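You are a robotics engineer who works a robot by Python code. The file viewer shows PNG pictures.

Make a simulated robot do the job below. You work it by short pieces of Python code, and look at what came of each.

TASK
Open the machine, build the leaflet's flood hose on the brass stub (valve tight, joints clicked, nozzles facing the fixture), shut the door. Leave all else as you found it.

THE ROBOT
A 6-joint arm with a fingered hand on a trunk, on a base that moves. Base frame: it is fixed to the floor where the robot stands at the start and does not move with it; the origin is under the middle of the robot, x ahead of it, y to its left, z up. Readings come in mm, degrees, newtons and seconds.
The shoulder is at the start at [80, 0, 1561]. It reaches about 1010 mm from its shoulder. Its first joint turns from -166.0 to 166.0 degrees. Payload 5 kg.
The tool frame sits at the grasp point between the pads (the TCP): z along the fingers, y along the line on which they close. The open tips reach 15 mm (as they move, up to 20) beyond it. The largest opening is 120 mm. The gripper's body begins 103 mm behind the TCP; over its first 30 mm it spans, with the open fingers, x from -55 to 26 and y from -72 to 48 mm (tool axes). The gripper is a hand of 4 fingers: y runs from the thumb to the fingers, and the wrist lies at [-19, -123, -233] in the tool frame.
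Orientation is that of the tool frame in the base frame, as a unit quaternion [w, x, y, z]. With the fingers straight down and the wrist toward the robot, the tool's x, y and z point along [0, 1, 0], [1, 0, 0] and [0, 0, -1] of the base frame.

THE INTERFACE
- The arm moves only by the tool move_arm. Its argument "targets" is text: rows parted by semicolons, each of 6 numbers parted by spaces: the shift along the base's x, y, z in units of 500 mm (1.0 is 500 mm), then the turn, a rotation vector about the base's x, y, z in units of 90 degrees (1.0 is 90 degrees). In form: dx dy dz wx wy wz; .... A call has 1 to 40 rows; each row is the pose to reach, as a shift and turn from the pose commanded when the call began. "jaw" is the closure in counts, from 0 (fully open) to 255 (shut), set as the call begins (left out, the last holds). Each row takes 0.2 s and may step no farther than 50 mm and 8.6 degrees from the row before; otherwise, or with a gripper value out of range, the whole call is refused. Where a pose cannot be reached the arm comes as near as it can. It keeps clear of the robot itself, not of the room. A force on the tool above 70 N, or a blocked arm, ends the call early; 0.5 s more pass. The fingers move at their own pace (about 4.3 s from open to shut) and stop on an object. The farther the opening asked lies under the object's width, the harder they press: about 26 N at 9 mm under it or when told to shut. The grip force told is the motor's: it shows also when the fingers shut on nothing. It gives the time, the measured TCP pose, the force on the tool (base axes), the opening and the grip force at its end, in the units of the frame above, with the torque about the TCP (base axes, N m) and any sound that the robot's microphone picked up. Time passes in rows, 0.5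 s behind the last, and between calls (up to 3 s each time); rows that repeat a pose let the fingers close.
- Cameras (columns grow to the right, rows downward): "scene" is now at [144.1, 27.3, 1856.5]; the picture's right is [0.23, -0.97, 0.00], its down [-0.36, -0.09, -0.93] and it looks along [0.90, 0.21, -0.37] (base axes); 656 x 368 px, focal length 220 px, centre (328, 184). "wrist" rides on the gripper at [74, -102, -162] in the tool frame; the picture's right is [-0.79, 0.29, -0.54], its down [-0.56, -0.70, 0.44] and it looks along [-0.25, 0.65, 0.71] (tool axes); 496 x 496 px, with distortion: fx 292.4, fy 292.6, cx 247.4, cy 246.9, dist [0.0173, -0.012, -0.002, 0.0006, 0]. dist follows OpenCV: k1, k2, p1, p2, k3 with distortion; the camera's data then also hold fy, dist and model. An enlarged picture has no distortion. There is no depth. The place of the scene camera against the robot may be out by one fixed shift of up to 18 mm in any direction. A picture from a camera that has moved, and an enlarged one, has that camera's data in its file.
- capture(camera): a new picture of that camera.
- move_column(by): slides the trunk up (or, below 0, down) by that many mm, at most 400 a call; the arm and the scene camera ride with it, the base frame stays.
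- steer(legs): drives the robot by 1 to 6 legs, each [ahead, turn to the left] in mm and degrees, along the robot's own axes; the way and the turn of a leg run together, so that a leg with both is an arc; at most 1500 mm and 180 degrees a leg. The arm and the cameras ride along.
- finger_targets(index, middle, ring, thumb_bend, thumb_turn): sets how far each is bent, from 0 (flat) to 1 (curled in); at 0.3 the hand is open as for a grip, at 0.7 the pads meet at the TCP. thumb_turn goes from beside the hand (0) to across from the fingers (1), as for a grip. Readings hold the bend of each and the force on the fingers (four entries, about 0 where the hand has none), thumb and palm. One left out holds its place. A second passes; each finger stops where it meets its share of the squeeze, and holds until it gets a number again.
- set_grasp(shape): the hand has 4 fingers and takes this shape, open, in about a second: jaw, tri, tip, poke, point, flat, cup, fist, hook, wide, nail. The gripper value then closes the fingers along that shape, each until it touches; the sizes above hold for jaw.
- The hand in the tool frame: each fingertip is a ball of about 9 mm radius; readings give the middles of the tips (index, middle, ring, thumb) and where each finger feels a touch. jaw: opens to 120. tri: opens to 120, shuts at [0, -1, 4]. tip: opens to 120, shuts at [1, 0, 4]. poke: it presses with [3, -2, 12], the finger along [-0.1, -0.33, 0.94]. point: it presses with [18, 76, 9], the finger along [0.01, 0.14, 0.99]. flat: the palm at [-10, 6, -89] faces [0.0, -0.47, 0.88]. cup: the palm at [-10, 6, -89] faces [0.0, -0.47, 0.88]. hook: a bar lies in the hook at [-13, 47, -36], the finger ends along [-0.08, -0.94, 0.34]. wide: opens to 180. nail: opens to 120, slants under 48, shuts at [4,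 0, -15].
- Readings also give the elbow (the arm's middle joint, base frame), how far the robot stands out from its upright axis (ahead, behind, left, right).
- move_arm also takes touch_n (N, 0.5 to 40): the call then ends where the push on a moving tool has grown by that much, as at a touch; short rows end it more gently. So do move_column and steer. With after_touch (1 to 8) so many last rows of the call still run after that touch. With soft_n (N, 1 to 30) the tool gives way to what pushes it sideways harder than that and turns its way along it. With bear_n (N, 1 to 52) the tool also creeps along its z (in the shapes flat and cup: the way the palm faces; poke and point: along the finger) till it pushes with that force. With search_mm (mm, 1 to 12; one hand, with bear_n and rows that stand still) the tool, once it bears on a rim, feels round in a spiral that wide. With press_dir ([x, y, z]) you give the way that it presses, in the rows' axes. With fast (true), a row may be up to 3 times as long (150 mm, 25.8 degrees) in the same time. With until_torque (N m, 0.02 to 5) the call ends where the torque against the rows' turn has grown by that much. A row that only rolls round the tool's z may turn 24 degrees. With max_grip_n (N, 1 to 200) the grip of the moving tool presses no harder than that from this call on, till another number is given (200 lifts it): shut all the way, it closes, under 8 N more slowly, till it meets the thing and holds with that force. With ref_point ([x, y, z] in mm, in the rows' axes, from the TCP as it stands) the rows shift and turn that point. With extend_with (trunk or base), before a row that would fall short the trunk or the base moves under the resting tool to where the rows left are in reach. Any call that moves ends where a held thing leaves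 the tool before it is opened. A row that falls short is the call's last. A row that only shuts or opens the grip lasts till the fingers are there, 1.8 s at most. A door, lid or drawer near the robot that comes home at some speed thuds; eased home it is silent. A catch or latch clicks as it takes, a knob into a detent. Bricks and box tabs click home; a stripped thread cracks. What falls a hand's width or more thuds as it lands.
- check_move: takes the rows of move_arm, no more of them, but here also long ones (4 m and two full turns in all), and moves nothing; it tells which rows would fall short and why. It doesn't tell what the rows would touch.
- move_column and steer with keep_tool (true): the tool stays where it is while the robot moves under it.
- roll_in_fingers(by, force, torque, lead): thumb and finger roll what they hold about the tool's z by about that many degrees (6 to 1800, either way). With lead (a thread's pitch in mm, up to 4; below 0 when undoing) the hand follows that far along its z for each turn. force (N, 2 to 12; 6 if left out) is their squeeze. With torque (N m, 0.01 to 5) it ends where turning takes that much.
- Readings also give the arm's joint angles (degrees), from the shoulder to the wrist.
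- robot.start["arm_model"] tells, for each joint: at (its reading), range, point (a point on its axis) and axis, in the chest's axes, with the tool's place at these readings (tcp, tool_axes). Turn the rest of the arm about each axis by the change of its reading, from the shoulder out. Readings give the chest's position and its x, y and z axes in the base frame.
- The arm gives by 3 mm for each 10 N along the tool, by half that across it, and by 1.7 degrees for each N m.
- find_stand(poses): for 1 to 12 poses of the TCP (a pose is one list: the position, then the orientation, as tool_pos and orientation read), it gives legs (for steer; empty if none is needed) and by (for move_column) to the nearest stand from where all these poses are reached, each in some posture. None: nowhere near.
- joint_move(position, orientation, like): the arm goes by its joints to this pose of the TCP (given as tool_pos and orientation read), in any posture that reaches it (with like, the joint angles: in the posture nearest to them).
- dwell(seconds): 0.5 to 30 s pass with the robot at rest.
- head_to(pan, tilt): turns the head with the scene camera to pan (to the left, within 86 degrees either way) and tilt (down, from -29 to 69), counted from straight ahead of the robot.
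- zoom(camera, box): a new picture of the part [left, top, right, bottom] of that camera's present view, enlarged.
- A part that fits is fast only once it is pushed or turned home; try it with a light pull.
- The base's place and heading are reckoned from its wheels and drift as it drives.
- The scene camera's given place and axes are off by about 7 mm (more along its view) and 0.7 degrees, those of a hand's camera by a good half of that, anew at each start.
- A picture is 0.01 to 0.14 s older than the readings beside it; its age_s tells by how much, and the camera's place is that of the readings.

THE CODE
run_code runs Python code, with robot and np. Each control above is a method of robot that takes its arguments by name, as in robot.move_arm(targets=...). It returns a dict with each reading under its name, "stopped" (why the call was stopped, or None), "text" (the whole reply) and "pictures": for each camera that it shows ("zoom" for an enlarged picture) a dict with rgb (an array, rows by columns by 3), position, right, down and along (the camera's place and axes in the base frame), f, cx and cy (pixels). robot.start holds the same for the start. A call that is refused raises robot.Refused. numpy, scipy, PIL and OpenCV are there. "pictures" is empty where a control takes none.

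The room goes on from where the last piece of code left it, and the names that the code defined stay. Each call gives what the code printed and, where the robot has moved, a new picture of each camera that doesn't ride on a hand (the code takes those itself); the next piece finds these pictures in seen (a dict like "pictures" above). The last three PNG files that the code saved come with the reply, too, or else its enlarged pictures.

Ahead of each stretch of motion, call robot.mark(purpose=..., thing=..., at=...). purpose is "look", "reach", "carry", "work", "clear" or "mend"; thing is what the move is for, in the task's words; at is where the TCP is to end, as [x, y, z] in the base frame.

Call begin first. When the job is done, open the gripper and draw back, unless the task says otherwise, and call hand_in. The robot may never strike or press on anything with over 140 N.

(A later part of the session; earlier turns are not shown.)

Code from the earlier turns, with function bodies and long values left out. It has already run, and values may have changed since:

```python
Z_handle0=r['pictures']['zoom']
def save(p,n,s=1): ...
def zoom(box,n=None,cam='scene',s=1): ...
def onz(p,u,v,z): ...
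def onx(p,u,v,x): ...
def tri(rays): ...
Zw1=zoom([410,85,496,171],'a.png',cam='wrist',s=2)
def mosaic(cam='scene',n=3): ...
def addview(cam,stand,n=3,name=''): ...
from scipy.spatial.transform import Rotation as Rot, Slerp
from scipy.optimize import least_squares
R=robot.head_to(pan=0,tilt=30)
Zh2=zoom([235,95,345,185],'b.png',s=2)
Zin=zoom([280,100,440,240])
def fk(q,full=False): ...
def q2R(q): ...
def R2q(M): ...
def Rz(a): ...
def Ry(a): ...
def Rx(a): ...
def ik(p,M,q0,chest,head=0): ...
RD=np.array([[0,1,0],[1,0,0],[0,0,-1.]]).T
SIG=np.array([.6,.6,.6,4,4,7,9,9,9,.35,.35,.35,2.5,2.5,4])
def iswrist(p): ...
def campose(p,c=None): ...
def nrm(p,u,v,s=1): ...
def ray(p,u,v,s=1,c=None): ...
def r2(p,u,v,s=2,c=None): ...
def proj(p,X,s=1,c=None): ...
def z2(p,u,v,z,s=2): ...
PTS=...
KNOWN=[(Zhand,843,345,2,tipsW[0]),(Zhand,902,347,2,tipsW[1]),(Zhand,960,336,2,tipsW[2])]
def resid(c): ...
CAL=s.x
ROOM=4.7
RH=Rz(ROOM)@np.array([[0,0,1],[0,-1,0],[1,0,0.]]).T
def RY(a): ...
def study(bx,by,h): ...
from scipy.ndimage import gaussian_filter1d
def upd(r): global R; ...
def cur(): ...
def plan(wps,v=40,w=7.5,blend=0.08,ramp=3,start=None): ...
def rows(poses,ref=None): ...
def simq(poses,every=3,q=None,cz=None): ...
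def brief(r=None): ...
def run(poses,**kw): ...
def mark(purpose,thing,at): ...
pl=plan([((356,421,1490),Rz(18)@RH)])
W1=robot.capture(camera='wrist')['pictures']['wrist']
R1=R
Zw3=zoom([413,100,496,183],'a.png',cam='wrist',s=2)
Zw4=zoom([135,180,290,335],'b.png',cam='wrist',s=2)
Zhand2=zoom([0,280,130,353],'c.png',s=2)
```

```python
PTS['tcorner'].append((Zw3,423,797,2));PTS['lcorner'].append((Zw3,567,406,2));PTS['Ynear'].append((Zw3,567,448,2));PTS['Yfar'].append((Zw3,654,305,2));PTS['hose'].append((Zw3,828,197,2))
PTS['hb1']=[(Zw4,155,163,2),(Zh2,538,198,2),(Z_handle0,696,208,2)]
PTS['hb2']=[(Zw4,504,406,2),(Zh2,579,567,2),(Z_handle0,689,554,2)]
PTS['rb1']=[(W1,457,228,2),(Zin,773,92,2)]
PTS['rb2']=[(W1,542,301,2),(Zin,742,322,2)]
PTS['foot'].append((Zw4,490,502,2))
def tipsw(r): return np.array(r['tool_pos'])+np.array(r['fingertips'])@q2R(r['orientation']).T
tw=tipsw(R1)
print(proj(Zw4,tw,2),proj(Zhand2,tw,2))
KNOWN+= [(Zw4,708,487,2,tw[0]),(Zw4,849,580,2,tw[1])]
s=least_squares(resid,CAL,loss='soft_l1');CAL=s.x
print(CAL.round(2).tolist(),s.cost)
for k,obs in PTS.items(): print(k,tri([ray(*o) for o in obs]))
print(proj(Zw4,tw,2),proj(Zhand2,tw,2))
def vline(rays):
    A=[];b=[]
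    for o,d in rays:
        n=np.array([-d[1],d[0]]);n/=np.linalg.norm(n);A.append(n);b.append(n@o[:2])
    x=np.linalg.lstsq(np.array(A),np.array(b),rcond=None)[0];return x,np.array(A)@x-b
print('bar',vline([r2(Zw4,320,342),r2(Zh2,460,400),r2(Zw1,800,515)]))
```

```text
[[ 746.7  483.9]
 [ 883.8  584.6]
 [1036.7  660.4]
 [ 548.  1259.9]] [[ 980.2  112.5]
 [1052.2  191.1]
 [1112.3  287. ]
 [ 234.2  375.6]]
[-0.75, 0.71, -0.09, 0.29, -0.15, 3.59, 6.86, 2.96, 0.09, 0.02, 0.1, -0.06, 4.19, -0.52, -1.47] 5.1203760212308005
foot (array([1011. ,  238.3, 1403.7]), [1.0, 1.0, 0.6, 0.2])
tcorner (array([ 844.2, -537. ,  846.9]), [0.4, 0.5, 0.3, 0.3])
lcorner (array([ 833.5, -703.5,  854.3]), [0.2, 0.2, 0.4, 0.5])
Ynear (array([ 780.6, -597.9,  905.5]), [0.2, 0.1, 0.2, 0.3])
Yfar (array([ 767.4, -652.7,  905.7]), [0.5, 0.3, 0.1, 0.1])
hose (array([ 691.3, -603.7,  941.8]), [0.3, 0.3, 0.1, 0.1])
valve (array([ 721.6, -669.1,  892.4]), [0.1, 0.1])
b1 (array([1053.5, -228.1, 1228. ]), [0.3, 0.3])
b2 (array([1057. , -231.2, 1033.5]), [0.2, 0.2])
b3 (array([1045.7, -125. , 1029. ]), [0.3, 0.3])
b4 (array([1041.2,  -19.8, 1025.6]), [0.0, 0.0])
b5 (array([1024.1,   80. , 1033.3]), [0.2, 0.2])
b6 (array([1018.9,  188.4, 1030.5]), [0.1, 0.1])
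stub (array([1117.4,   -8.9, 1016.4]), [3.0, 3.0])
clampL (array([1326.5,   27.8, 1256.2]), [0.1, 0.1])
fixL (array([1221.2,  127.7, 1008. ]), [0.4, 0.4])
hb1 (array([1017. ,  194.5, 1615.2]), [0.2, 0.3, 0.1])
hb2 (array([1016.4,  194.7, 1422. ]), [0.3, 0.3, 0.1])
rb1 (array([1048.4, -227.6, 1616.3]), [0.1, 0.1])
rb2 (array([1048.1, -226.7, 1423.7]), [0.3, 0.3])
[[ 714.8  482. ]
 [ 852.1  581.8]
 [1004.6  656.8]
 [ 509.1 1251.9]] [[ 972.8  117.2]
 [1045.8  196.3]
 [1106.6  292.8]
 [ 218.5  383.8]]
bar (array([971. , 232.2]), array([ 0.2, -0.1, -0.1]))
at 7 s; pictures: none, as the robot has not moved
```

```python
mark('reach','door handle',(872,228,1490))
r=upd(robot.steer(legs=[[410,-18]]));print(r['text'])
_zoom=zoom
def zoom(box,n=None,cam='scene',s=1):
    p=robot.zoom(camera=cam,box=[float(b) for b in box])['pictures']['zoom'];p['head']=R['robot x, y, heading'][2];p['R']=R
    if n: save(p,n,s)
    return p
def cap(cam,n=None,s=2):
    p=robot.capture(camera=cam)['pictures'][cam];p['head']=R['robot x, y, heading'][2];p['R']=R
    if n: save(p,n,s)
    return p
def look(X,cam='scene',mag=6,n=None,s=2):
    p=cap(cam);u,v=proj(p,np.array(X,float))[0];H,W=p['rgb'].shape[:2]
    w,h=W/mag,H/mag;l=np.clip(u-w/2,0,W-w);t=np.clip(v-h/2,0,H-h)
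    return zoom([l,t,l+w,t+h],n,cam,s)
Zh3=look((971,232,1510),'scene',2,'a.png');Zw6=look((971,232,1510),'wrist',1.5,'b.png')
```

```text
t: 10.7
tool_pos: [879.9, 225.9, 1488.9]
orientation: [-0.027, 0.707, 0.03, 0.706]
ft_force: [-0.2, -0.3, -0.3]
ft_torque: [0.04, -0.02, -0.02]
grip_width: 74.2
gripper_force: 0.0
shape: jaw
bend: [0.46, 0.46, 0.46, 0.45, 0.99]
finger forces: [0.0, 0.0, 0.0, 0.0, 0.1, 0.0]
fingertips: [[8.6, 45.9, 4.6], [-14.0, 45.9, 5.1], [-36.0, 46.6, 0.7], [-1.0, -47.0, 4.2]]
joint angles: [-88.3, 26.4, 0.0, 118.0, -100.4, -97.3, 124.7]
elbow: [560.3, 111.0, 1213.2]
trunk travel left (down, up): [-840.0, 0.0]
robot x, y, heading: [408.1, -67.8, -17.8]
stands out: [390.0, 296.0, 507.0, 338.0]
chest position: [411.0, -66.0, 1564.7]
chest axes: [[0.951, -0.3091, 0.0004], [0.3091, 0.951, -0.0002], [-0.0003, 0.0003, 1.0]]
head pan, tilt: [-0.1, 30.1]
at 11 s; pictures: scene, a.png, b.png
```

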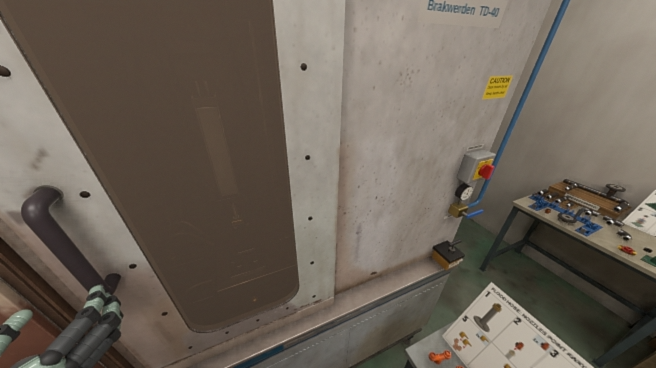

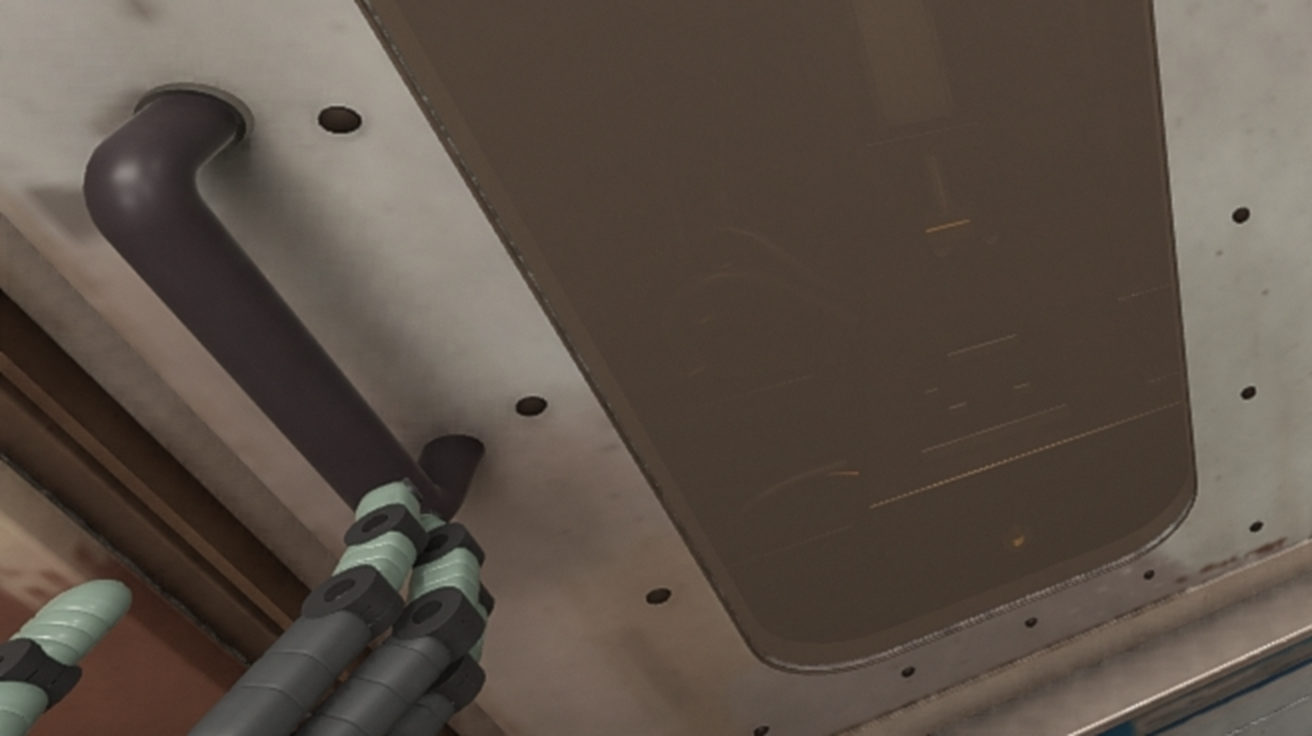

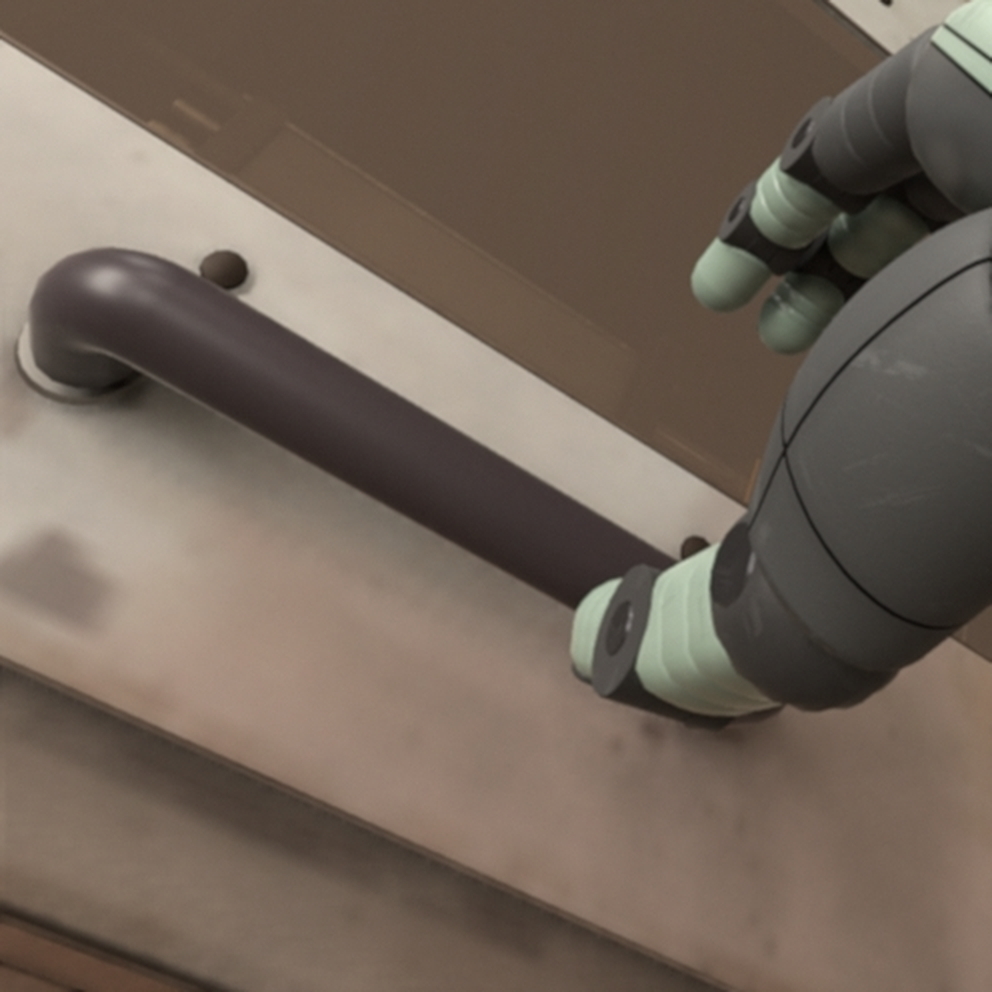

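```python
CAL=np.r_[CAL,0,0,0];SIG=np.r_[SIG,8,8,.7]
def campose(p,c=None):
    c=CAL if c is None else c
    if '_M' not in p:
        M=np.array([p['right'],p['down'],p['along']],float).T
        U,_,V=np.linalg.svd(M);p['_M']=U@V
    M=p['_M'];o=np.array(p['position'],float)
    if iswrist(p): o,M=o+M@c[12:15],M@Rot.from_rotvec(np.radians(c[9:12])).as_matrix()
    else: o,M=o+M@c[3:6]+Rz(p.get('head',0))@c[6:9],M@Rot.from_rotvec(np.radians(c[0:3])).as_matrix()
    if 'head' not in p:
        A=Rz(c[17]);o=A@o+[c[15],c[16],0];M=A@M
    return o,M
PTS['hb1']+=[(Zh3,340,119,2),(Zw6,224,270,2)]
PTS['hb2']+=[(Zh3,531,406,2)]
PTS['rb2']+=[(Zh3,1241,215,2)]
PTS['b1']+=[(Zh3,1248,392,2)];PTS['b2']+=[(Zh3,1256,527,2)];PTS['b3']+=[(Zh3,1148,574,2)];PTS['b4']+=[(Zh3,1031,622,2)];PTS['b5']+=[(Zh3,908,672,2)]
PTS['stub']=[(Zin,481,640,2),(Zh3,1018,541,2)];PTS['clampL']+=[(Zh3,927,231,2)];PTS['fixL']+=[(Zh3,870,507,2)]
def fit():
    global CAL,COV
    s=least_squares(resid,CAL,loss='soft_l1');CAL=s.x;COV=np.linalg.inv(s.jac.T@s.jac)
    print('CAL',CAL.round(2).tolist(),round(s.cost,1));print('sd ',np.sqrt(np.diag(COV)).round(2).tolist())
def P(k): return tri([ray(*o) for o in PTS[k]])[0]
def showpts(ks=None):
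    for k in (ks or PTS): print(k,*tri([ray(*o) for o in PTS[k]]))
fit();showpts()
print('bar',vline([r2(Zh3,270,345),r2(Zw6,400,460)]),vline([r2(Zh3,270,345),r2(Zw6,400,460),r2(Zw4,320,342),r2(Zh2,460,400),r2(Zw1,800,515)]))
Zp3=zoom([400,306,510,368],'a.png',s=2)
```

```text
CAL [-0.74, 0.7, -0.11, -0.43, 0.8, 2.88, 11.48, 5.82, -3.45, -0.08, 0.03, -0.08, 6.44, -0.91, 3.51, 1.78, -0.47, 0.13] 12.4
sd  [0.09, 0.17, 0.12, 2.27, 3.37, 2.91, 2.05, 4.01, 5.26, 0.11, 0.13, 0.2, 2.02, 1.7, 2.41, 4.16, 2.93, 0.16]
foot [1008.4  241.6 1402.7] [0.2, 0.5, 0.6, 0.5]
tcorner [ 846.1 -527.7  850.6] [0.2, 0.5, 0.2, 0.4]
lcorner [ 836.3 -693.2  857.6] [0.4, 0.2, 0.8, 1.1]
Ynear [ 783.5 -588.5  908.5] [0.3, 0.0, 0.5, 0.5]
Yfar [ 770.6 -642.9  908.6] [0.5, 0.2, 0.3, 0.6]
hose [ 694.9 -594.6  944.4] [0.3, 0.1, 0.5, 0.6]
valve [ 722.  -656.4  899.8] [0.1, 0.1]
b1 [1051.2 -220.4 1229.8] [0.3, 0.4, 0.3]
b2 [1050.  -222.4 1041.1] [0.2, 0.3, 0.1]
b3 [1041.9 -118.1 1033.7] [0.2, 0.3, 0.1]
b4 [1031.4  -14.3 1035.3] [0.2, 0.5, 0.4]
b5 [1021.9   84.7 1036.2] [0.4, 0.2, 0.6]
b6 [1015.4  192.2 1034.5] [0.0, 0.0]
stub [1137.3   -1.9  996.6] [0.7, 0.7]
clampL [1307.7   33.2 1263.8] [0.4, 0.6, 0.3]
fixL [1200.8  130.4 1023.3] [1.0, 0.7, 0.3]
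hb1 [1013.5  198.4 1613.2] [1.6, 0.5, 0.1, 0.2, 1.0]
hb2 [1012.9  198.4 1421.5] [1.2, 0.8, 0.6, 0.2]
rb1 [1048.  -220.5 1613.5] [0.7, 0.7]
rb2 [1048.6 -220.3 1422.2] [0.2, 0.6, 0.4]
bar (array([965.4, 236.7]), array([-0.,  0.])) (array([966. , 236.1]), array([-0.9, -0.4,  0.9,  1. , -0.9]))
at 11 s; pictures: a.png
```

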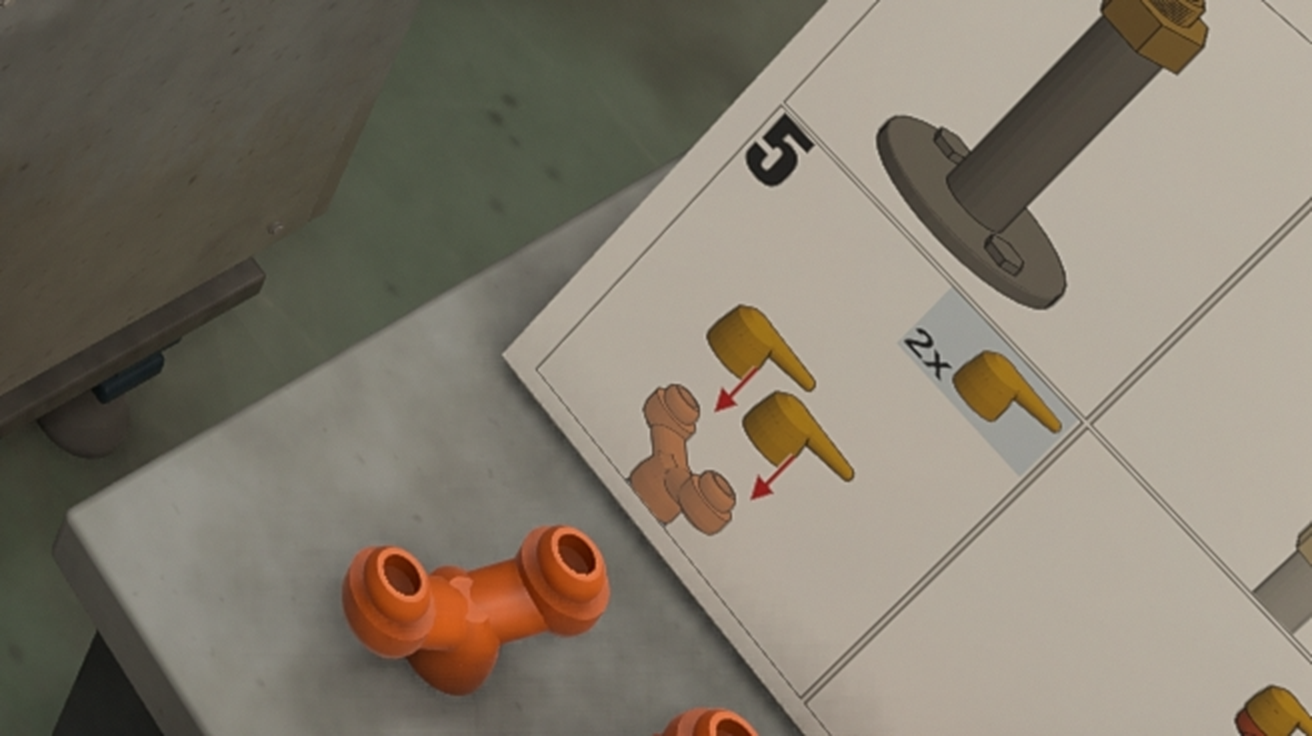

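```python
PTS['tcorner'].append((Zp3,69,513,2));PTS['lcorner'].append((Zp3,502,353,2));PTS['Ynear'].append((Zp3,400,573,2));PTS['Yfar'].append((Zp3,576,552,2))
HP=np.array([968,236.5,1495.])
mark('reach','door handle',HP)
run(plan([(HP,RH)],v=22),jaw=135)
Zw7=look(HP,'wrist',2,'a.png');Zh4=look(HP,'scene',3,'b.png')
```

```text
t 12.7 pos [969.5, 234.8, 1494.8] yaw -85.4 z [57.1  4.6 -0.1] | stopped: None
   ft_force: [0.2, 0.6, -0.5] | ft_torque: [0.01, -0.01, 0.02] | grip_width: 56.2 | gripper_force: 0.0 | bend: [0.51, 0.51, 0.51, 0.52, 1.0] | finger forces: [0.0, 0.1, 0.0, 0.0, 0.0, 0.0] | fingertips: [[8.7, 37.2, 5.6], [-13.1, 36.8, 5.2], [-35.1, 38.1, 0.2], [-0.7, -38.3, 4.7]] | joint angles: [-78.9, 31.5, 0.0, 109.2, -92.5, -92.0, 129.1] | joints allow a turn about the tool's z of: [60.0, -100.0] | robot x, y, heading: [408.0, -67.8, -17.8] | chest position: [411.5, -66.3, 1564.7]
at 13 s; pictures: scene, a.png, b.png
```

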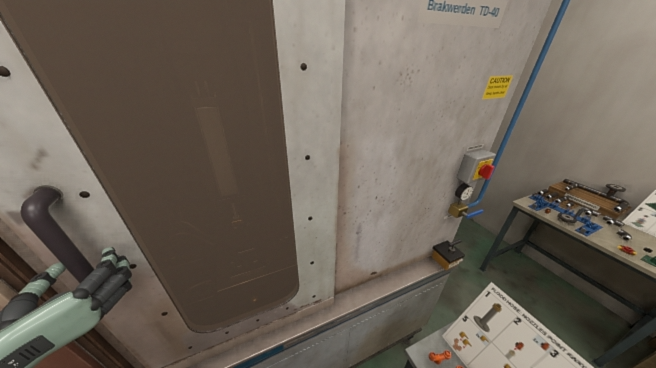

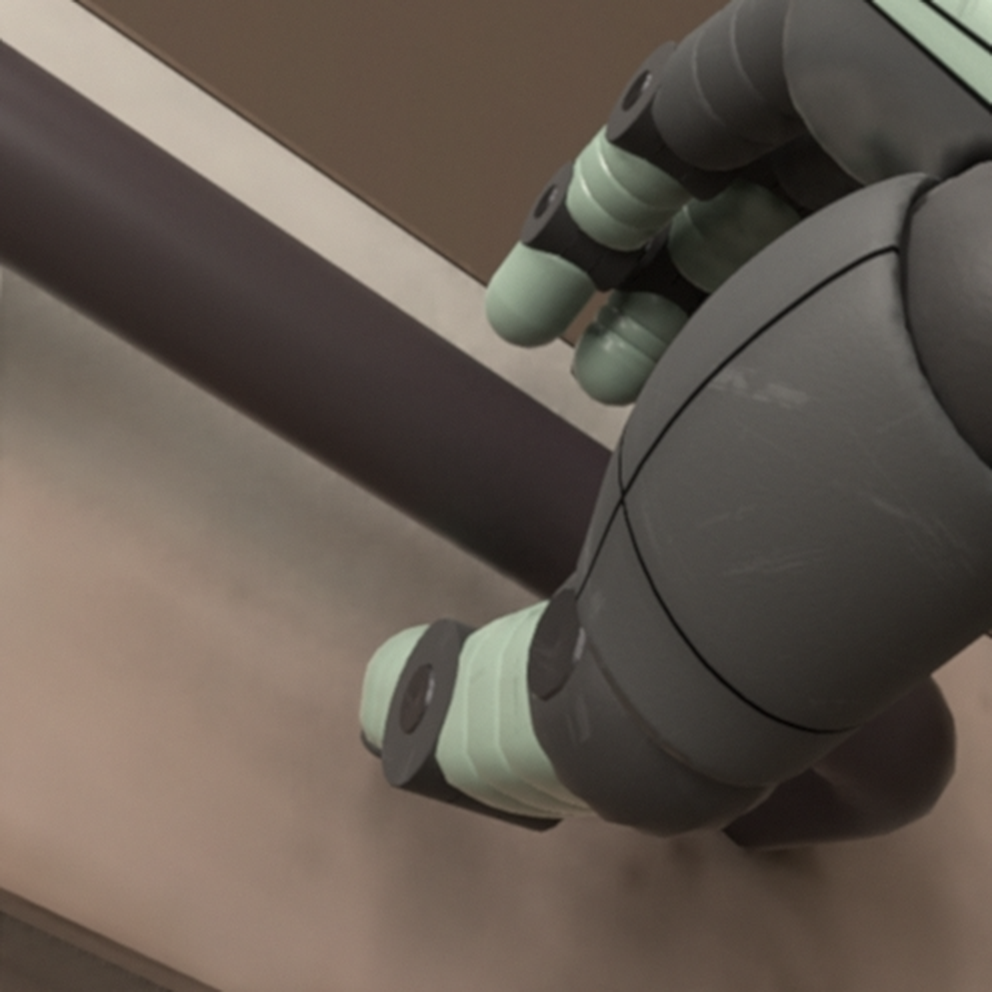

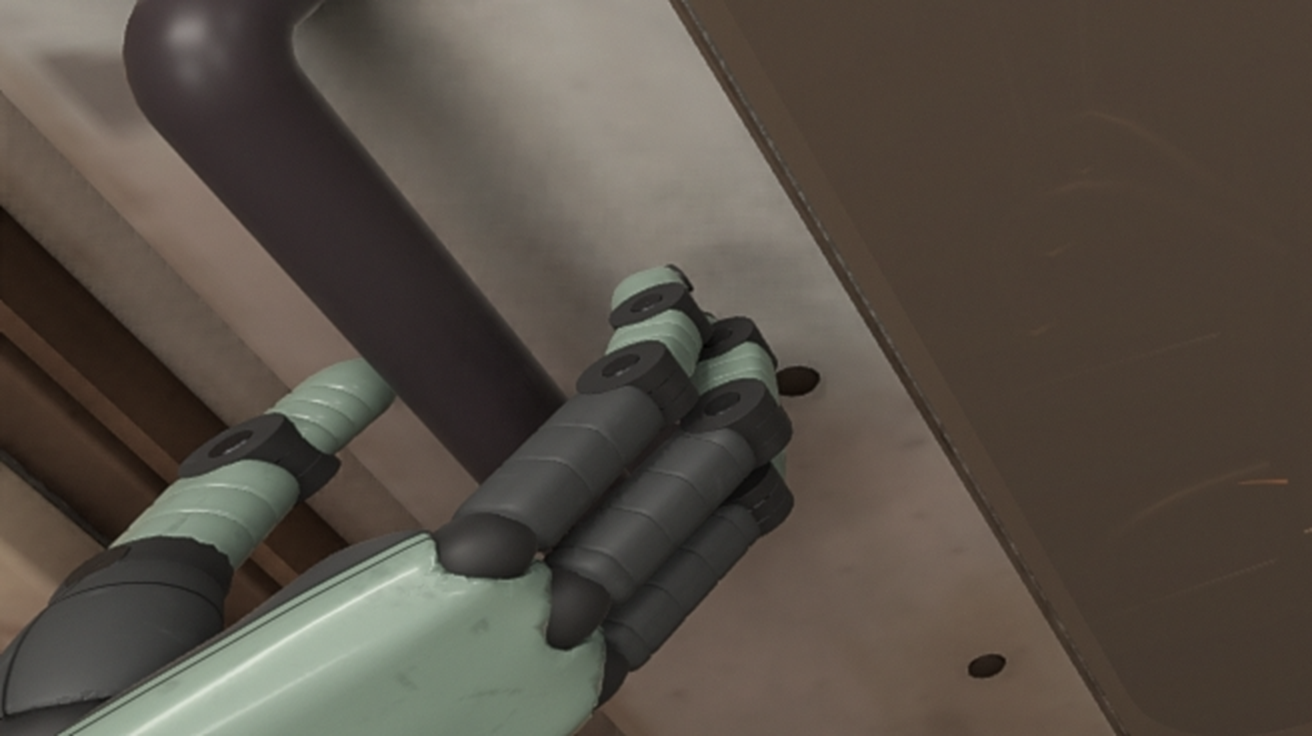

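```python
def still(n=1,**kw):
    r=upd(robot.move_arm(targets='; '.join(['0 0 0 0 0 0']*n),**kw));brief();return r
def rel(ds,**kw):
    r=upd(robot.move_arm(targets='; '.join(' '.join('%.5f'%x for x in np.r_[np.array(d[:3],float)/500,(np.array(d[3:],float)/90 if len(d)>3 else [0,0,0])]) for d in ds),**kw));brief();return r
print(vline([r2(Zw7,300,322),r2(Zh4,400,300)]))
still(1,jaw=255)
DD=np.array([np.sin(np.radians(ROOM)),-np.cos(np.radians(ROOM)),0])
mark('work','machine door',HP+DD*480)
rel([DD*x for x in (2,5,9,14,20,26,32)],soft_n=12)
```

```text
(array([959.5, 233.8]), array([ 0., -0.]))
t 15.4 pos [976.0, 238.7, 1493.5] yaw -85.2 z [57.1  4.8 -0.1] | stopped: None
   ft_force: [9.5, 3.0, -0.4] | mean force: [1.74, 0.36, 0.25] | ft_torque: [-0.06, -0.07, -0.05] | grip_width: 9.9 | gripper_force: 25.8 | bend: [0.7, 0.7, 0.69, 0.62, 1.0] | finger forces: [13.8, 5.5, 3.6, 0.1, 22.8, 0.0] | fingertips: [[8.8, 8.5, 3.8], [-13.8, 7.2, 3.5], [-35.3, 12.7, 0.0], [1.3, -19.5, 2.2]] | touch: [[8.6, 7.2, -5.4], [-14.3, 4.2, -2.3], [-34.3, 7.2, -3.1], [0.4, -15.8, -7.1]] | joint angles: [-78.6, 31.7, 0.0, 108.5, -92.3, -91.8, 129.7] | joints allow a turn about the tool's z of: [60.0, -100.0] | robot x, y, heading: [408.1, -67.9, -17.8] | chest position: [415.1, -65.4, 1563.9]
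t 17.3 pos [979.0, 212.4, 1492.0] yaw -84.7 z [57.1  5.3 -0.2] | stopped: None
   ft_force: [8.4, 15.4, 1.0] | ft_torque: [0.01, -0.06, -0.18] | grip_width: 9.6 | gripper_force: 26.2 | bend: [0.71, 0.71, 0.7, 0.6, 1.0] | finger forces: [11.7, 4.0, 1.2, 0.0, 27.5, 0.0] | fingertips: [[8.1, 4.4, 2.6], [-13.7, 4.3, 2.3], [-35.0, 9.5, -0.9], [0.9, -22.7, 2.8]] | touch: [[8.2, 4.9, -5.7], [-13.9, 0.9, -2.6], [-35.7, 2.6, -6.9], [1.2, -20.1, -8.5]] | joint angles: [-76.5, 29.2, 0.0, 113.5, -90.3, -89.9, 126.8] | joints allow a turn about the tool's z of: [60.0, -100.0] | robot x, y, heading: [408.1, -67.8, -17.8] | chest position: [415.5, -63.0, 1563.6]
at 17 s; pictures: scene
```

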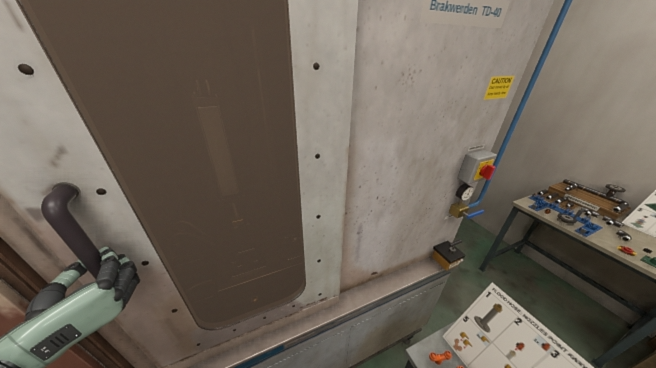

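```python
def prof(L,v,ramp=4):
    n=1
    while True:
        k=np.arange(n);pr=np.minimum(1,np.minimum(k+1,n-k)/ramp)
        if pr.sum()*v>=abs(L): break
        n+=1
    return np.cumsum(pr)/pr.sum()*L
rel([DD*x for x in prof(420,22)],soft_n=12)
cap('scene','a.png')
```

```text
t 21.2 pos [1008.0, -103.8, 1493.0] yaw -84.0 z [57.   6.  -0.3] | stopped: None
   ft_force: [5.1, 13.5, -0.2] | ft_torque: [0.0, 0.01, -0.16] | grip_width: 9.5 | gripper_force: 26.1 | bend: [0.72, 0.72, 0.71, 0.6, 1.0] | finger forces: [10.8, 3.0, 0.9, 0.0, 26.3, 0.0] | fingertips: [[9.3, 2.4, 2.4], [-13.7, 4.8, 2.5], [-34.9, 7.4, -1.5], [0.8, -23.1, 3.3]] | touch: [[9.4, 2.8, -6.7], [-14.0, -0.3, -4.2], [-35.2, 3.1, -5.7], [0.5, -19.4, -10.3]] | joint angles: [-35.1, 12.1, 0.0, 146.0, -50.2, -75.5, 106.6] | out of reach, approached as far as the arm can: row 17 (row 17: joint 3 at its end (1 is at the shoulder); short by 12.0 mm and 0.0 degrees) | joints allow a turn about the tool's z of: [0.0, -60.0] | robot x, y, heading: [408.1, -67.8, -17.9] | chest position: [413.9, -63.4, 1565.1]
at 21 s; pictures: scene, a.png
```

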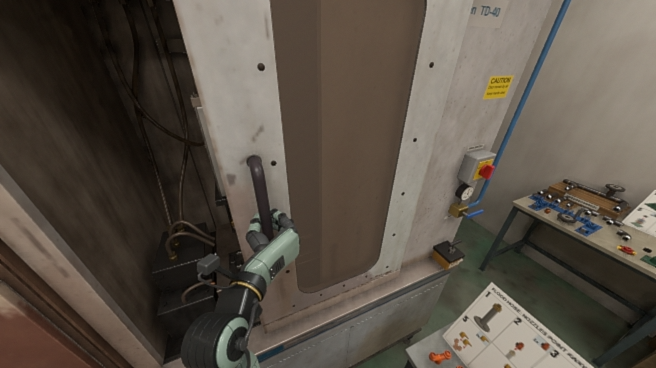

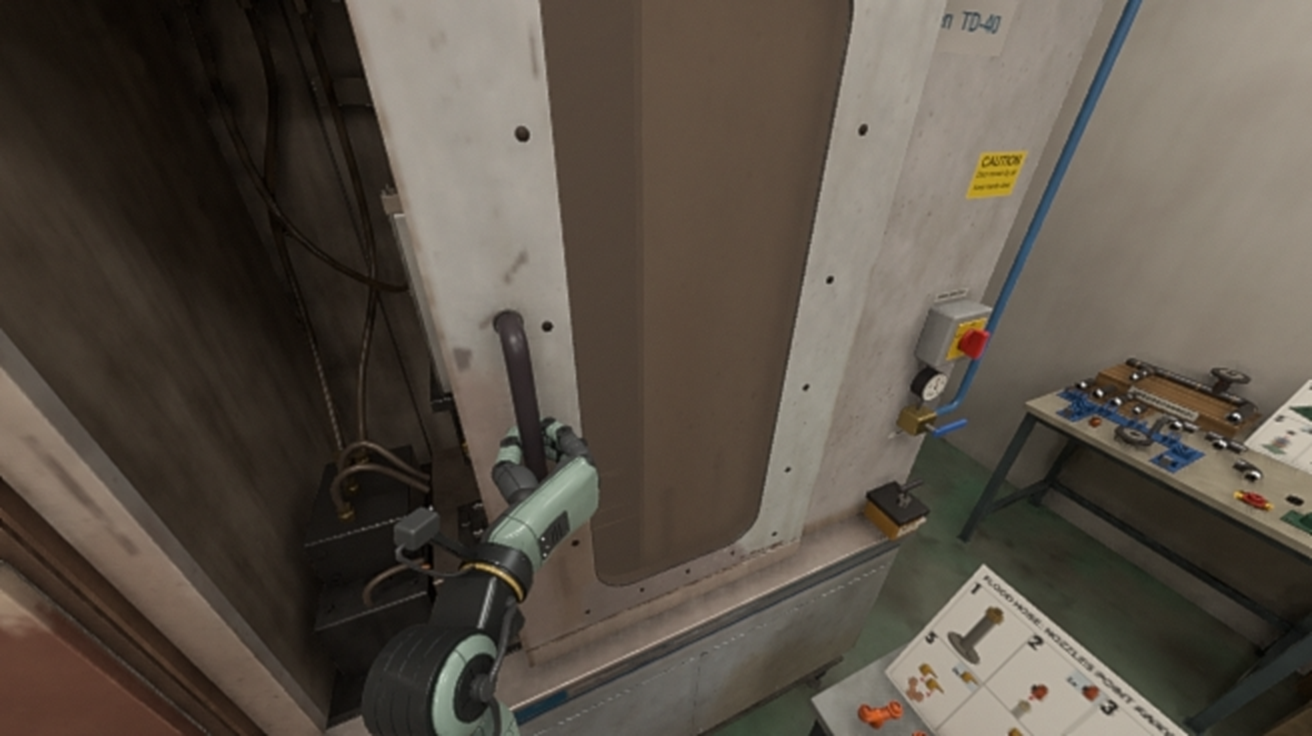

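```python
S3=seen['scene'];S3['head']=-17.9
print('opening edge',onx(S3,320,150,1075))
p0,M0=cur();bar=p0+M0@np.array([0,-7,-15.])
xs=prof(130,13,3);pl=[]
for x in xs:
    a=-24*min(1,x/110);A=Rz(a);pl.append((bar+DD*x+A@(p0-bar),A@M0))
simq(pl,2)
print(robot.check_move(targets=rows(pl))['text'])
```

```text
opening edge [1075.  -259.1 1618.3]
0 [1008.3 -108.4 1493. ] [-34.4  11.8   0.  145.6 -50.7 -75.3 106.9] 0.0 elb [ 606.  -54. 1175.] wr [ 765.   -7. 1474.]
2 [1009.5 -131.2 1493. ] [-33.2  12.6   0.  144.1 -54.3 -76.  108.3] 0.0 elb [ 612.  -55. 1177.] wr [ 776.  -10. 1474.]
4 [1010.9 -158.6 1493. ] [-31.7  13.9   0.  142.  -58.5 -76.8 110. ] 0.0 elb [ 621.  -56. 1180.] wr [ 790.  -15. 1474.]
6 [1012.1 -185.9 1493. ] [-29.9  15.2   0.  139.6 -62.4 -77.7 111.8] 0.0 elb [ 631.  -58. 1183.] wr [ 807.  -21. 1474.]
8 [1013.2 -213.1 1493. ] [-28.   16.8   0.  136.8 -66.2 -78.7 113.7] 0.0 elb [ 642.  -61. 1187.] wr [ 825.  -28. 1474.]
10 [1014.7 -234.9 1493. ] [-24.9  17.1   0.  136.2 -64.6 -77.9 113.5] 0.0 elb [ 645.  -69. 1188.] wr [ 831.  -46. 1474.]
11 [1015.1 -239.3 1493. ] [-24.2  17.    0.  136.3 -64.  -77.6 113.4] 0.0 elb [ 645.  -71. 1188.] wr [ 831.  -50. 1474.]
every row is in reach
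fingertips at the last pose, as now bent (base frame): [[1011.0, -248.0, 1504.0], [1010.0, -249.0, 1481.0], [1005.0, -252.0, 1460.0], [1019.0, -224.0, 1495.0]]
at 21 s; pictures: scene
```

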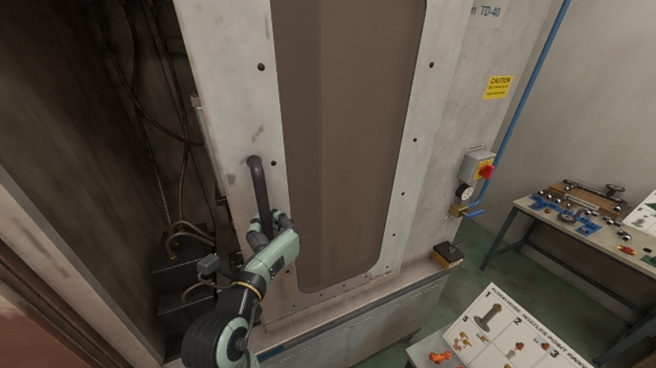

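```python
mark('work','machine door',pl[-1][0])
run(pl)
```

```text
t 24.1 pos [1018.8, -227.5, 1494.8] yaw -107.6 z [ 54.6 -17.3  -0.2] | stopped: None
   ft_force: [12.7, 27.4, 0.1] | ft_torque: [0.0, 0.03, -0.44] | grip_width: 8.7 | gripper_force: 26.1 | bend: [0.73, 0.72, 0.72, 0.6, 1.0] | finger forces: [6.6, 0.0, 0.0, 0.0, 33.1, 0.0] | fingertips: [[6.6, -1.8, 0.6], [-13.8, 1.4, 0.9], [-35.9, 3.2, -0.9], [0.8, -23.1, 3.3]] | touch: [[7.5, -0.8, -12.3], -, -, [0.7, -23.4, -14.7]] | joint angles: [-25.1, 17.5, 0.0, 136.3, -64.2, -77.8, 113.0] | joints allow a turn about the tool's z of: [50.0, -70.0] | robot x, y, heading: [408.1, -67.8, -17.8] | chest position: [416.2, -56.3, 1564.5]
at 24 s; pictures: scene
```

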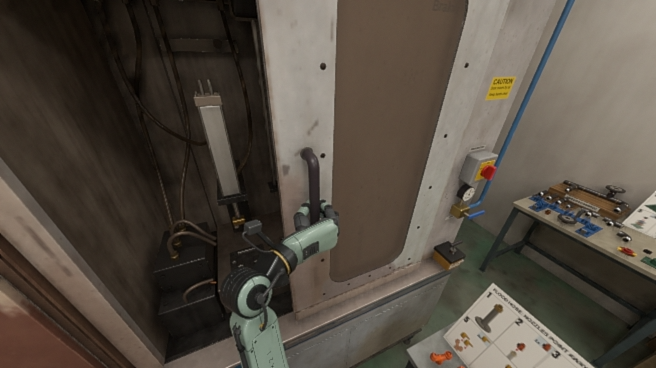

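```python
Zd=zoom([270,130,380,192],'a.png',s=2)
fit()
def doorshift(p,u,v,key='hb1'):
    X=P(key);o,d=r2(p,u,v);n=np.array([np.cos(np.radians(ROOM)),np.sin(np.radians(ROOM)),0])
    Y=o+d*((X-o)@n)/(d@n);return (Y-X)@DD,Y-X
print(proj(Zd,[P('hb1')+DD*x for x in (440,450,460)],2))
Zs=zoom([200,240,340,368],'b.png',s=2)
```

```text
CAL [-0.71, 0.78, -0.05, -0.35, 1.23, 2.42, 11.62, 6.61, -3.43, -0.03, 0.06, -0.04, 5.97, -0.48, 3.54, 1.78, -1.46, 0.22] 13.1
sd  [0.08, 0.14, 0.1, 2.27, 3.42, 2.9, 1.78, 3.95, 5.23, 0.08, 0.12, 0.15, 1.98, 1.62, 2.43, 4.17, 2.74, 0.12]
[[584.3 314. ]
 [628.7 306.9]
 [672.5 299.9]]
at 24 s; pictures: a.png, b.png
```

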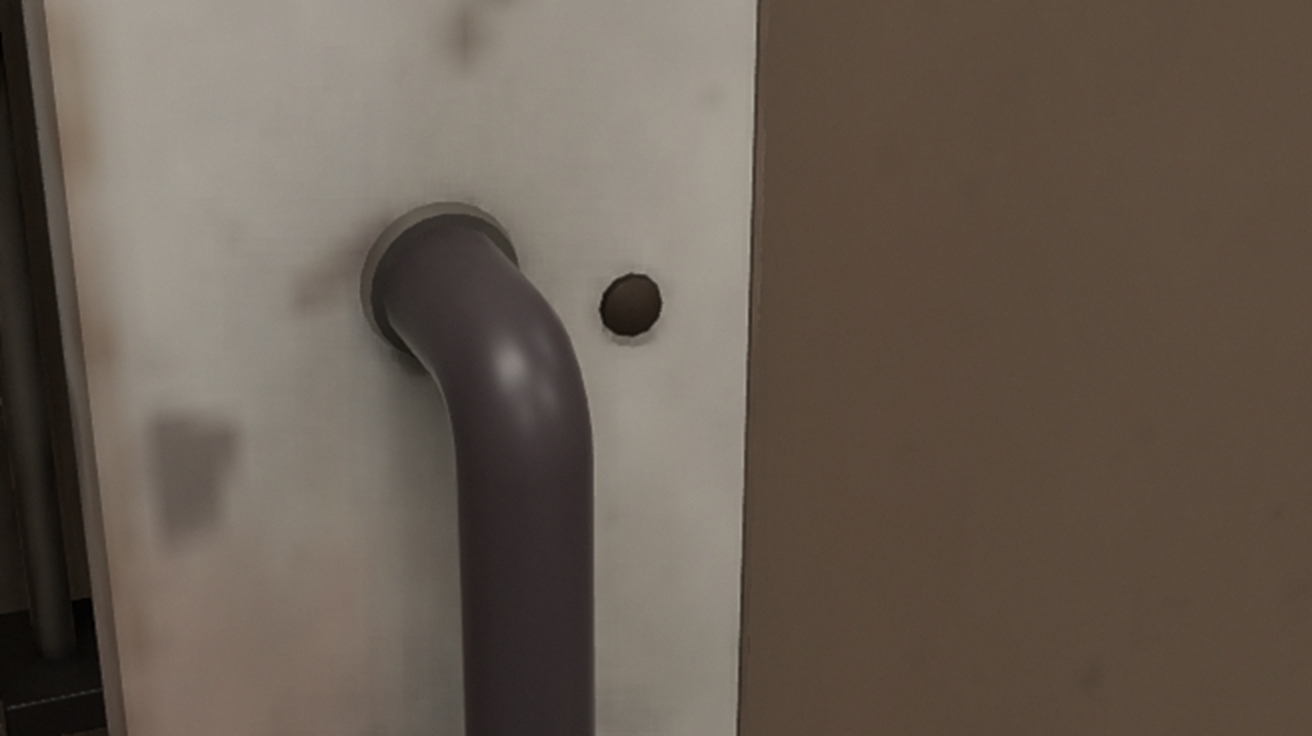

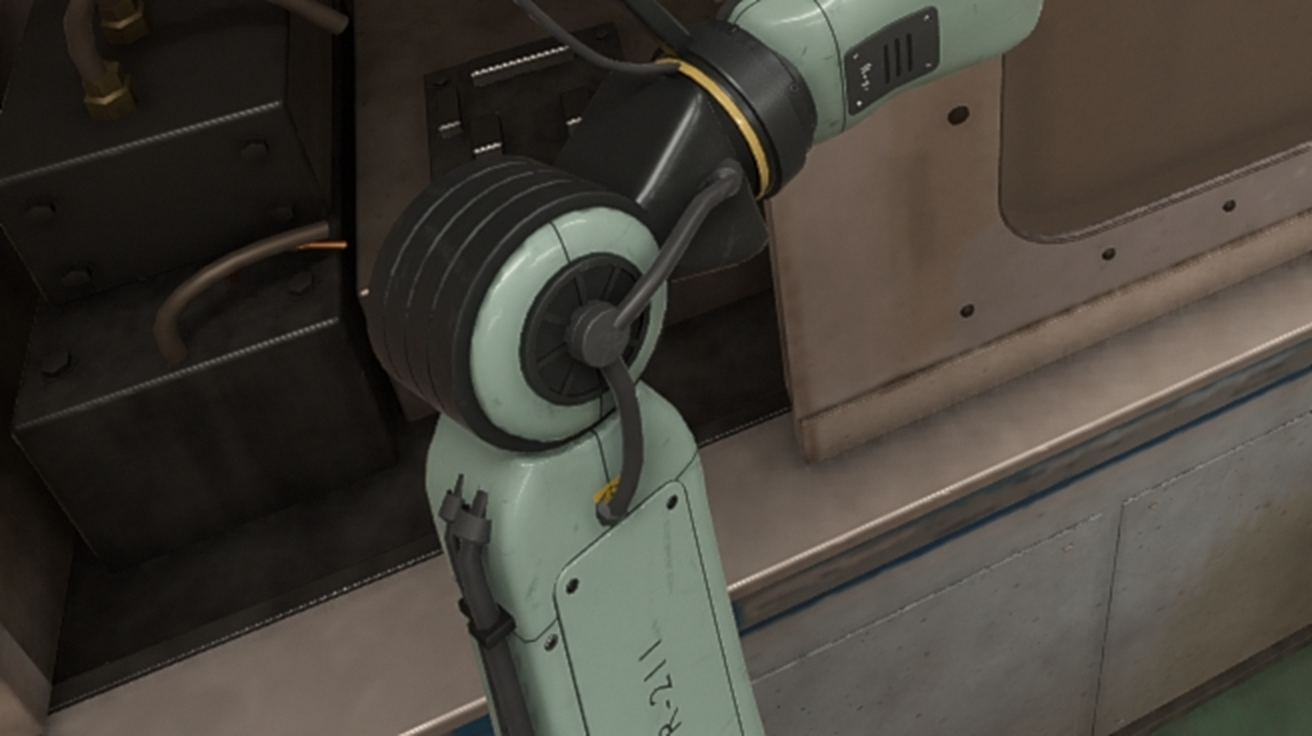

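```python
showpts(['tcorner','lcorner','Ynear','Yfar','hose','valve','stub'])
p0,M0=cur()
pc=pl[-1][0];Mc=pl[-1][1]
pa=pc+np.array([0,17,0]);pb=pa-Mc[:,2]*70+[0,0,-25]
Mv=RY(-30)
def mixR(A,B,t): return Slerp([0,1],Rot.from_matrix([A,B]))(t).as_matrix()
pl2=plan([(pb,Mc),((890,-380,1270),mixR(Mc,Mv,.45)),((735,-610,1110),Mv)],start=(pa,Mc))
print(len(pl2));q,_=simq(pl2,2)
for cz in (1444,1484,1524):
    print(cz);qq=q
    for nm,p,M in [('valve',(722,-656,890),RY(-30)),('hose',(695,-595,920),RY(-60)),('Y',(777,-616,875),RY(-14)),('n1',(608,-640,870),RY(-84)@Ry(-45)),('n2',(475,-668,870),RY(-137)@Ry(-45)),('tr',(880,-330,1200),RY(-30)),('tr2',(950,-60,1200),RY(-25)),('s',(1137,-2,1040),RY(-35)),('s',(1137,-2,1160),RY(5)),('sn',(1137,-2,1200),RY(75)@Ry(-45))]:
        qq,e=ik(p,M,qq,(411,-66,cz+3),-18);print('  ',nm,qq,round(e,1),np.array(p)+M@[-19,-123,-233])
```

```text
tcorner [ 847.2 -528.9  849.2] [0.3, 0.4, 0.1, 0.5, 0.7]
lcorner [ 837.8 -695.1  855.8] [0.4, 0.3, 0.9, 1.1, 0.4]
Ynear [ 784.7 -590.   907. ] [0.3, 0.2, 0.8, 0.5, 0.4]
Yfar [ 771.9 -644.8  906.9] [0.6, 0.3, 0.6, 0.6, 0.6]
hose [ 695.8 -595.6  943.2] [0.3, 0.2, 0.7, 0.7]
valve [ 723.1 -657.9  898.1] [0.3, 0.3]
stub [1138.    -2.   996.4] [0.6, 0.6]
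19
0 [1003.5 -219.2 1488.1] [-26.5  15.3   0.  138.2 -66.1 -78.6 113.5] 0.0 elb [ 635.  -59. 1183.] wr [ 819.  -31. 1469.]
2 [ 951.5 -219.8 1453.2] [-26.6   4.7   0.  146.5 -64.  -77.6 111.4] 0.0 elb [ 563.  -70. 1163.] wr [ 759.  -40. 1442.]
3 [ 936.5 -241.  1424.5] [-20.5  -1.4   0.  147.  -57.1 -71.8 108.9] 12.7 elb [ 521.  -80. 1157.] wr [ 745.  -69. 1416.]
4 [ 927.3 -265.9 1396.2] [-11.1  -6.3   0.  147.  -45.6 -64.2 101.9] 19.5 elb [ 486.  -80. 1156.] wr [ 730. -109. 1395.]
5 [ 918.9 -291.3 1368. ] [  0.3  -9.3   0.  147.  -29.6 -58.1  88.9] 18.6 elb [ 466.  -72. 1157.] wr [ 710. -152. 1382.]
6 [ 910.6 -316.8 1339.9] [ 11.8 -10.1   0.  147.  -11.6 -57.4  71.9] 10.2 elb [ 463.  -65. 1157.] wr [ 690. -193. 1379.]
8 [ 891.8 -368.3 1285.3] [ 29.6  -7.3   0.  142.7  14.  -63.7  42.9] 0.0 elb [ 483.  -71. 1156.] wr [ 663. -267. 1371.]
10 [ 861.8 -421.4 1241.5] [ 42.3  -1.1   0.  135.2  28.1 -73.8  20.7] 0.0 elb [ 507. -107. 1157.] wr [ 642. -343. 1366.]
12 [ 825.8 -475.2 1203.7] [ 50.4   6.1   0.  126.3  33.5 -83.6   3. ] 0.0 elb [ 523. -157. 1164.] wr [ 626. -414. 1365.]
14 [ 789.5 -529.1 1166.2] [ 54.7  13.    0.  115.9  32.9 -90.  -13.5] 0.0 elb [ 531. -204. 1177.] wr [ 618. -480. 1361.]
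16 [ 753.2 -583.  1128.8] [ 56.9  19.2   0.  104.7  28.5 -92.7 -29.7] 0.0 elb [ 537. -246. 1193.] wr [ 617. -539. 1351.]
18 [ 735. -610. 1110.] [ 57.5  22.1   0.   98.7  25.4 -92.6 -37.7] 0.0 elb [ 540. -264. 1202.] wr [ 619. -565. 1343.]
1444
   valve [ 59.1  22.9   0.   80.2  26.9 -77.4 -47. ] 0.0 [ 606. -611. 1123.]
   hose [ 54.3   9.    0.  105.4   7.5 -78.1 -11.5] 0.0 [ 617. -498. 1153.]
   Y [ 54.1  23.7   0.   76.4  31.2 -80.  -58.1] 0.0 [ 653.1 -604.7 1108. ]
   n1 [ 39.8  15.1   0.   79.2 -52.9 -75.7  15.4] 0.0 [ 745.6 -501.9 1048.2]
   n2 [ 55.3  45.4   0.   27.5 -52.3 -93.6  54.6] 0.0 [ 668.2 -694.8 1048.2]
   tr [  17.8   19.2    0.   140.6    4.9 -115.    -1.8] 57.1 [ 764. -285. 1433.]
   tr2 [ -30.    19.3    0.   138.8  -26.6 -115.    15.5] 63.2 [ 830.5  -25.2 1433. ]
   s [-32.9  32.4   0.   90.5 -27.6 -96.2  40.3] 0.0 [1025.3   53.  1273. ]
   s [ -24.3   39.3    0.   101.5   -0.8 -103.9    0.9] 0.0 [1016.1  -31.6 1393. ]
   sn [-19.1  32.1   0.  113.6  25.  -93.8 -75.7] 0.0 [ 959.   -81.6 1378.2]
1484
   valve [ 59.1  22.5   0.   74.   27.7 -71.6 -50.1] 0.0 [ 606. -611. 1123.]
   hose [ 54.3   7.6   0.  100.3   7.8 -71.7 -12.4] 0.0 [ 617. -498. 1153.]
   Y [ 54.1  23.7   0.   69.7  32.  -74.3 -61.7] 0.0 [ 653.1 -604.7 1108. ]
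   n1 [ 39.8  15.8   0.   71.6 -54.5 -71.5  21.3] 0.0 [ 745.6 -501.9 1048.2]
   n2 [ 55.4  49.9   0.   11.9 -52.2 -85.4  63.6] 11.4 [ 668.2 -694.8 1048.2]
   tr [  17.4   17.2    0.   139.1    4.1 -115.    -2.2] 31.9 [ 764. -285. 1433.]
   tr2 [ -29.2   17.     0.   137.3  -24.7 -115.    17.2] 39.6 [ 830.5  -25.2 1433. ]
   s [-32.9  30.1   0.   87.3 -27.4 -91.3  42.8] 0.0 [1025.3   53.  1273. ]
   s [-24.3  35.6   0.  100.3  -0.8 -99.    0.9] 0.0 [1016.1  -31.6 1393. ]
   sn [-19.1  27.9   0.  112.2  24.9 -88.8 -78.1] 0.0 [ 959.   -81.6 1378.2]
1524
   valve [ 59.1  22.9   0.   66.7  29.  -65.5 -53.7] 0.0 [ 606. -611. 1123.]
   hose [ 54.3   6.8   0.   94.5   8.1 -65.2 -13.3] 0.0 [ 617. -498. 1153.]
   Y [ 54.1  24.5   0.   61.7  33.4 -68.2 -65.8] 0.0 [ 653.1 -604.7 1108. ]
   n1 [ 39.8  17.3   0.   62.5 -56.9 -67.3  27.9] 0.0 [ 745.6 -501.9 1048.2]
   n2 [ 55.5  47.4   0.   11.9 -52.3 -81.6  65.9] 29.2 [ 668.2 -694.8 1048.2]
   tr [ 18.2  81.5   0.    2.    6.2 -85.5 -10.6] 308.0 [ 764. -285. 1433.]
   tr2 [-30.5  80.7   0.    2.  -24.8 -91.9  40.8] 298.1 [ 830.5  -25.2 1433. ]
   s [-34.4  67.7   0.    2.  -35.6 -63.8  67.4] 111.5 [1025.3   53.  1273. ]
   s [-24.   79.6   0.    2.    0.4 -64.   -0.7] 159.1 [1016.1  -31.6 1393. ]
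   sn [ -14.6   78.8    0.     2.    42.6  -65.8 -112.3] 212.8 [ 959.   -81.6 1378.2]
at 24 s; pictures: none, as the robot has not moved
```

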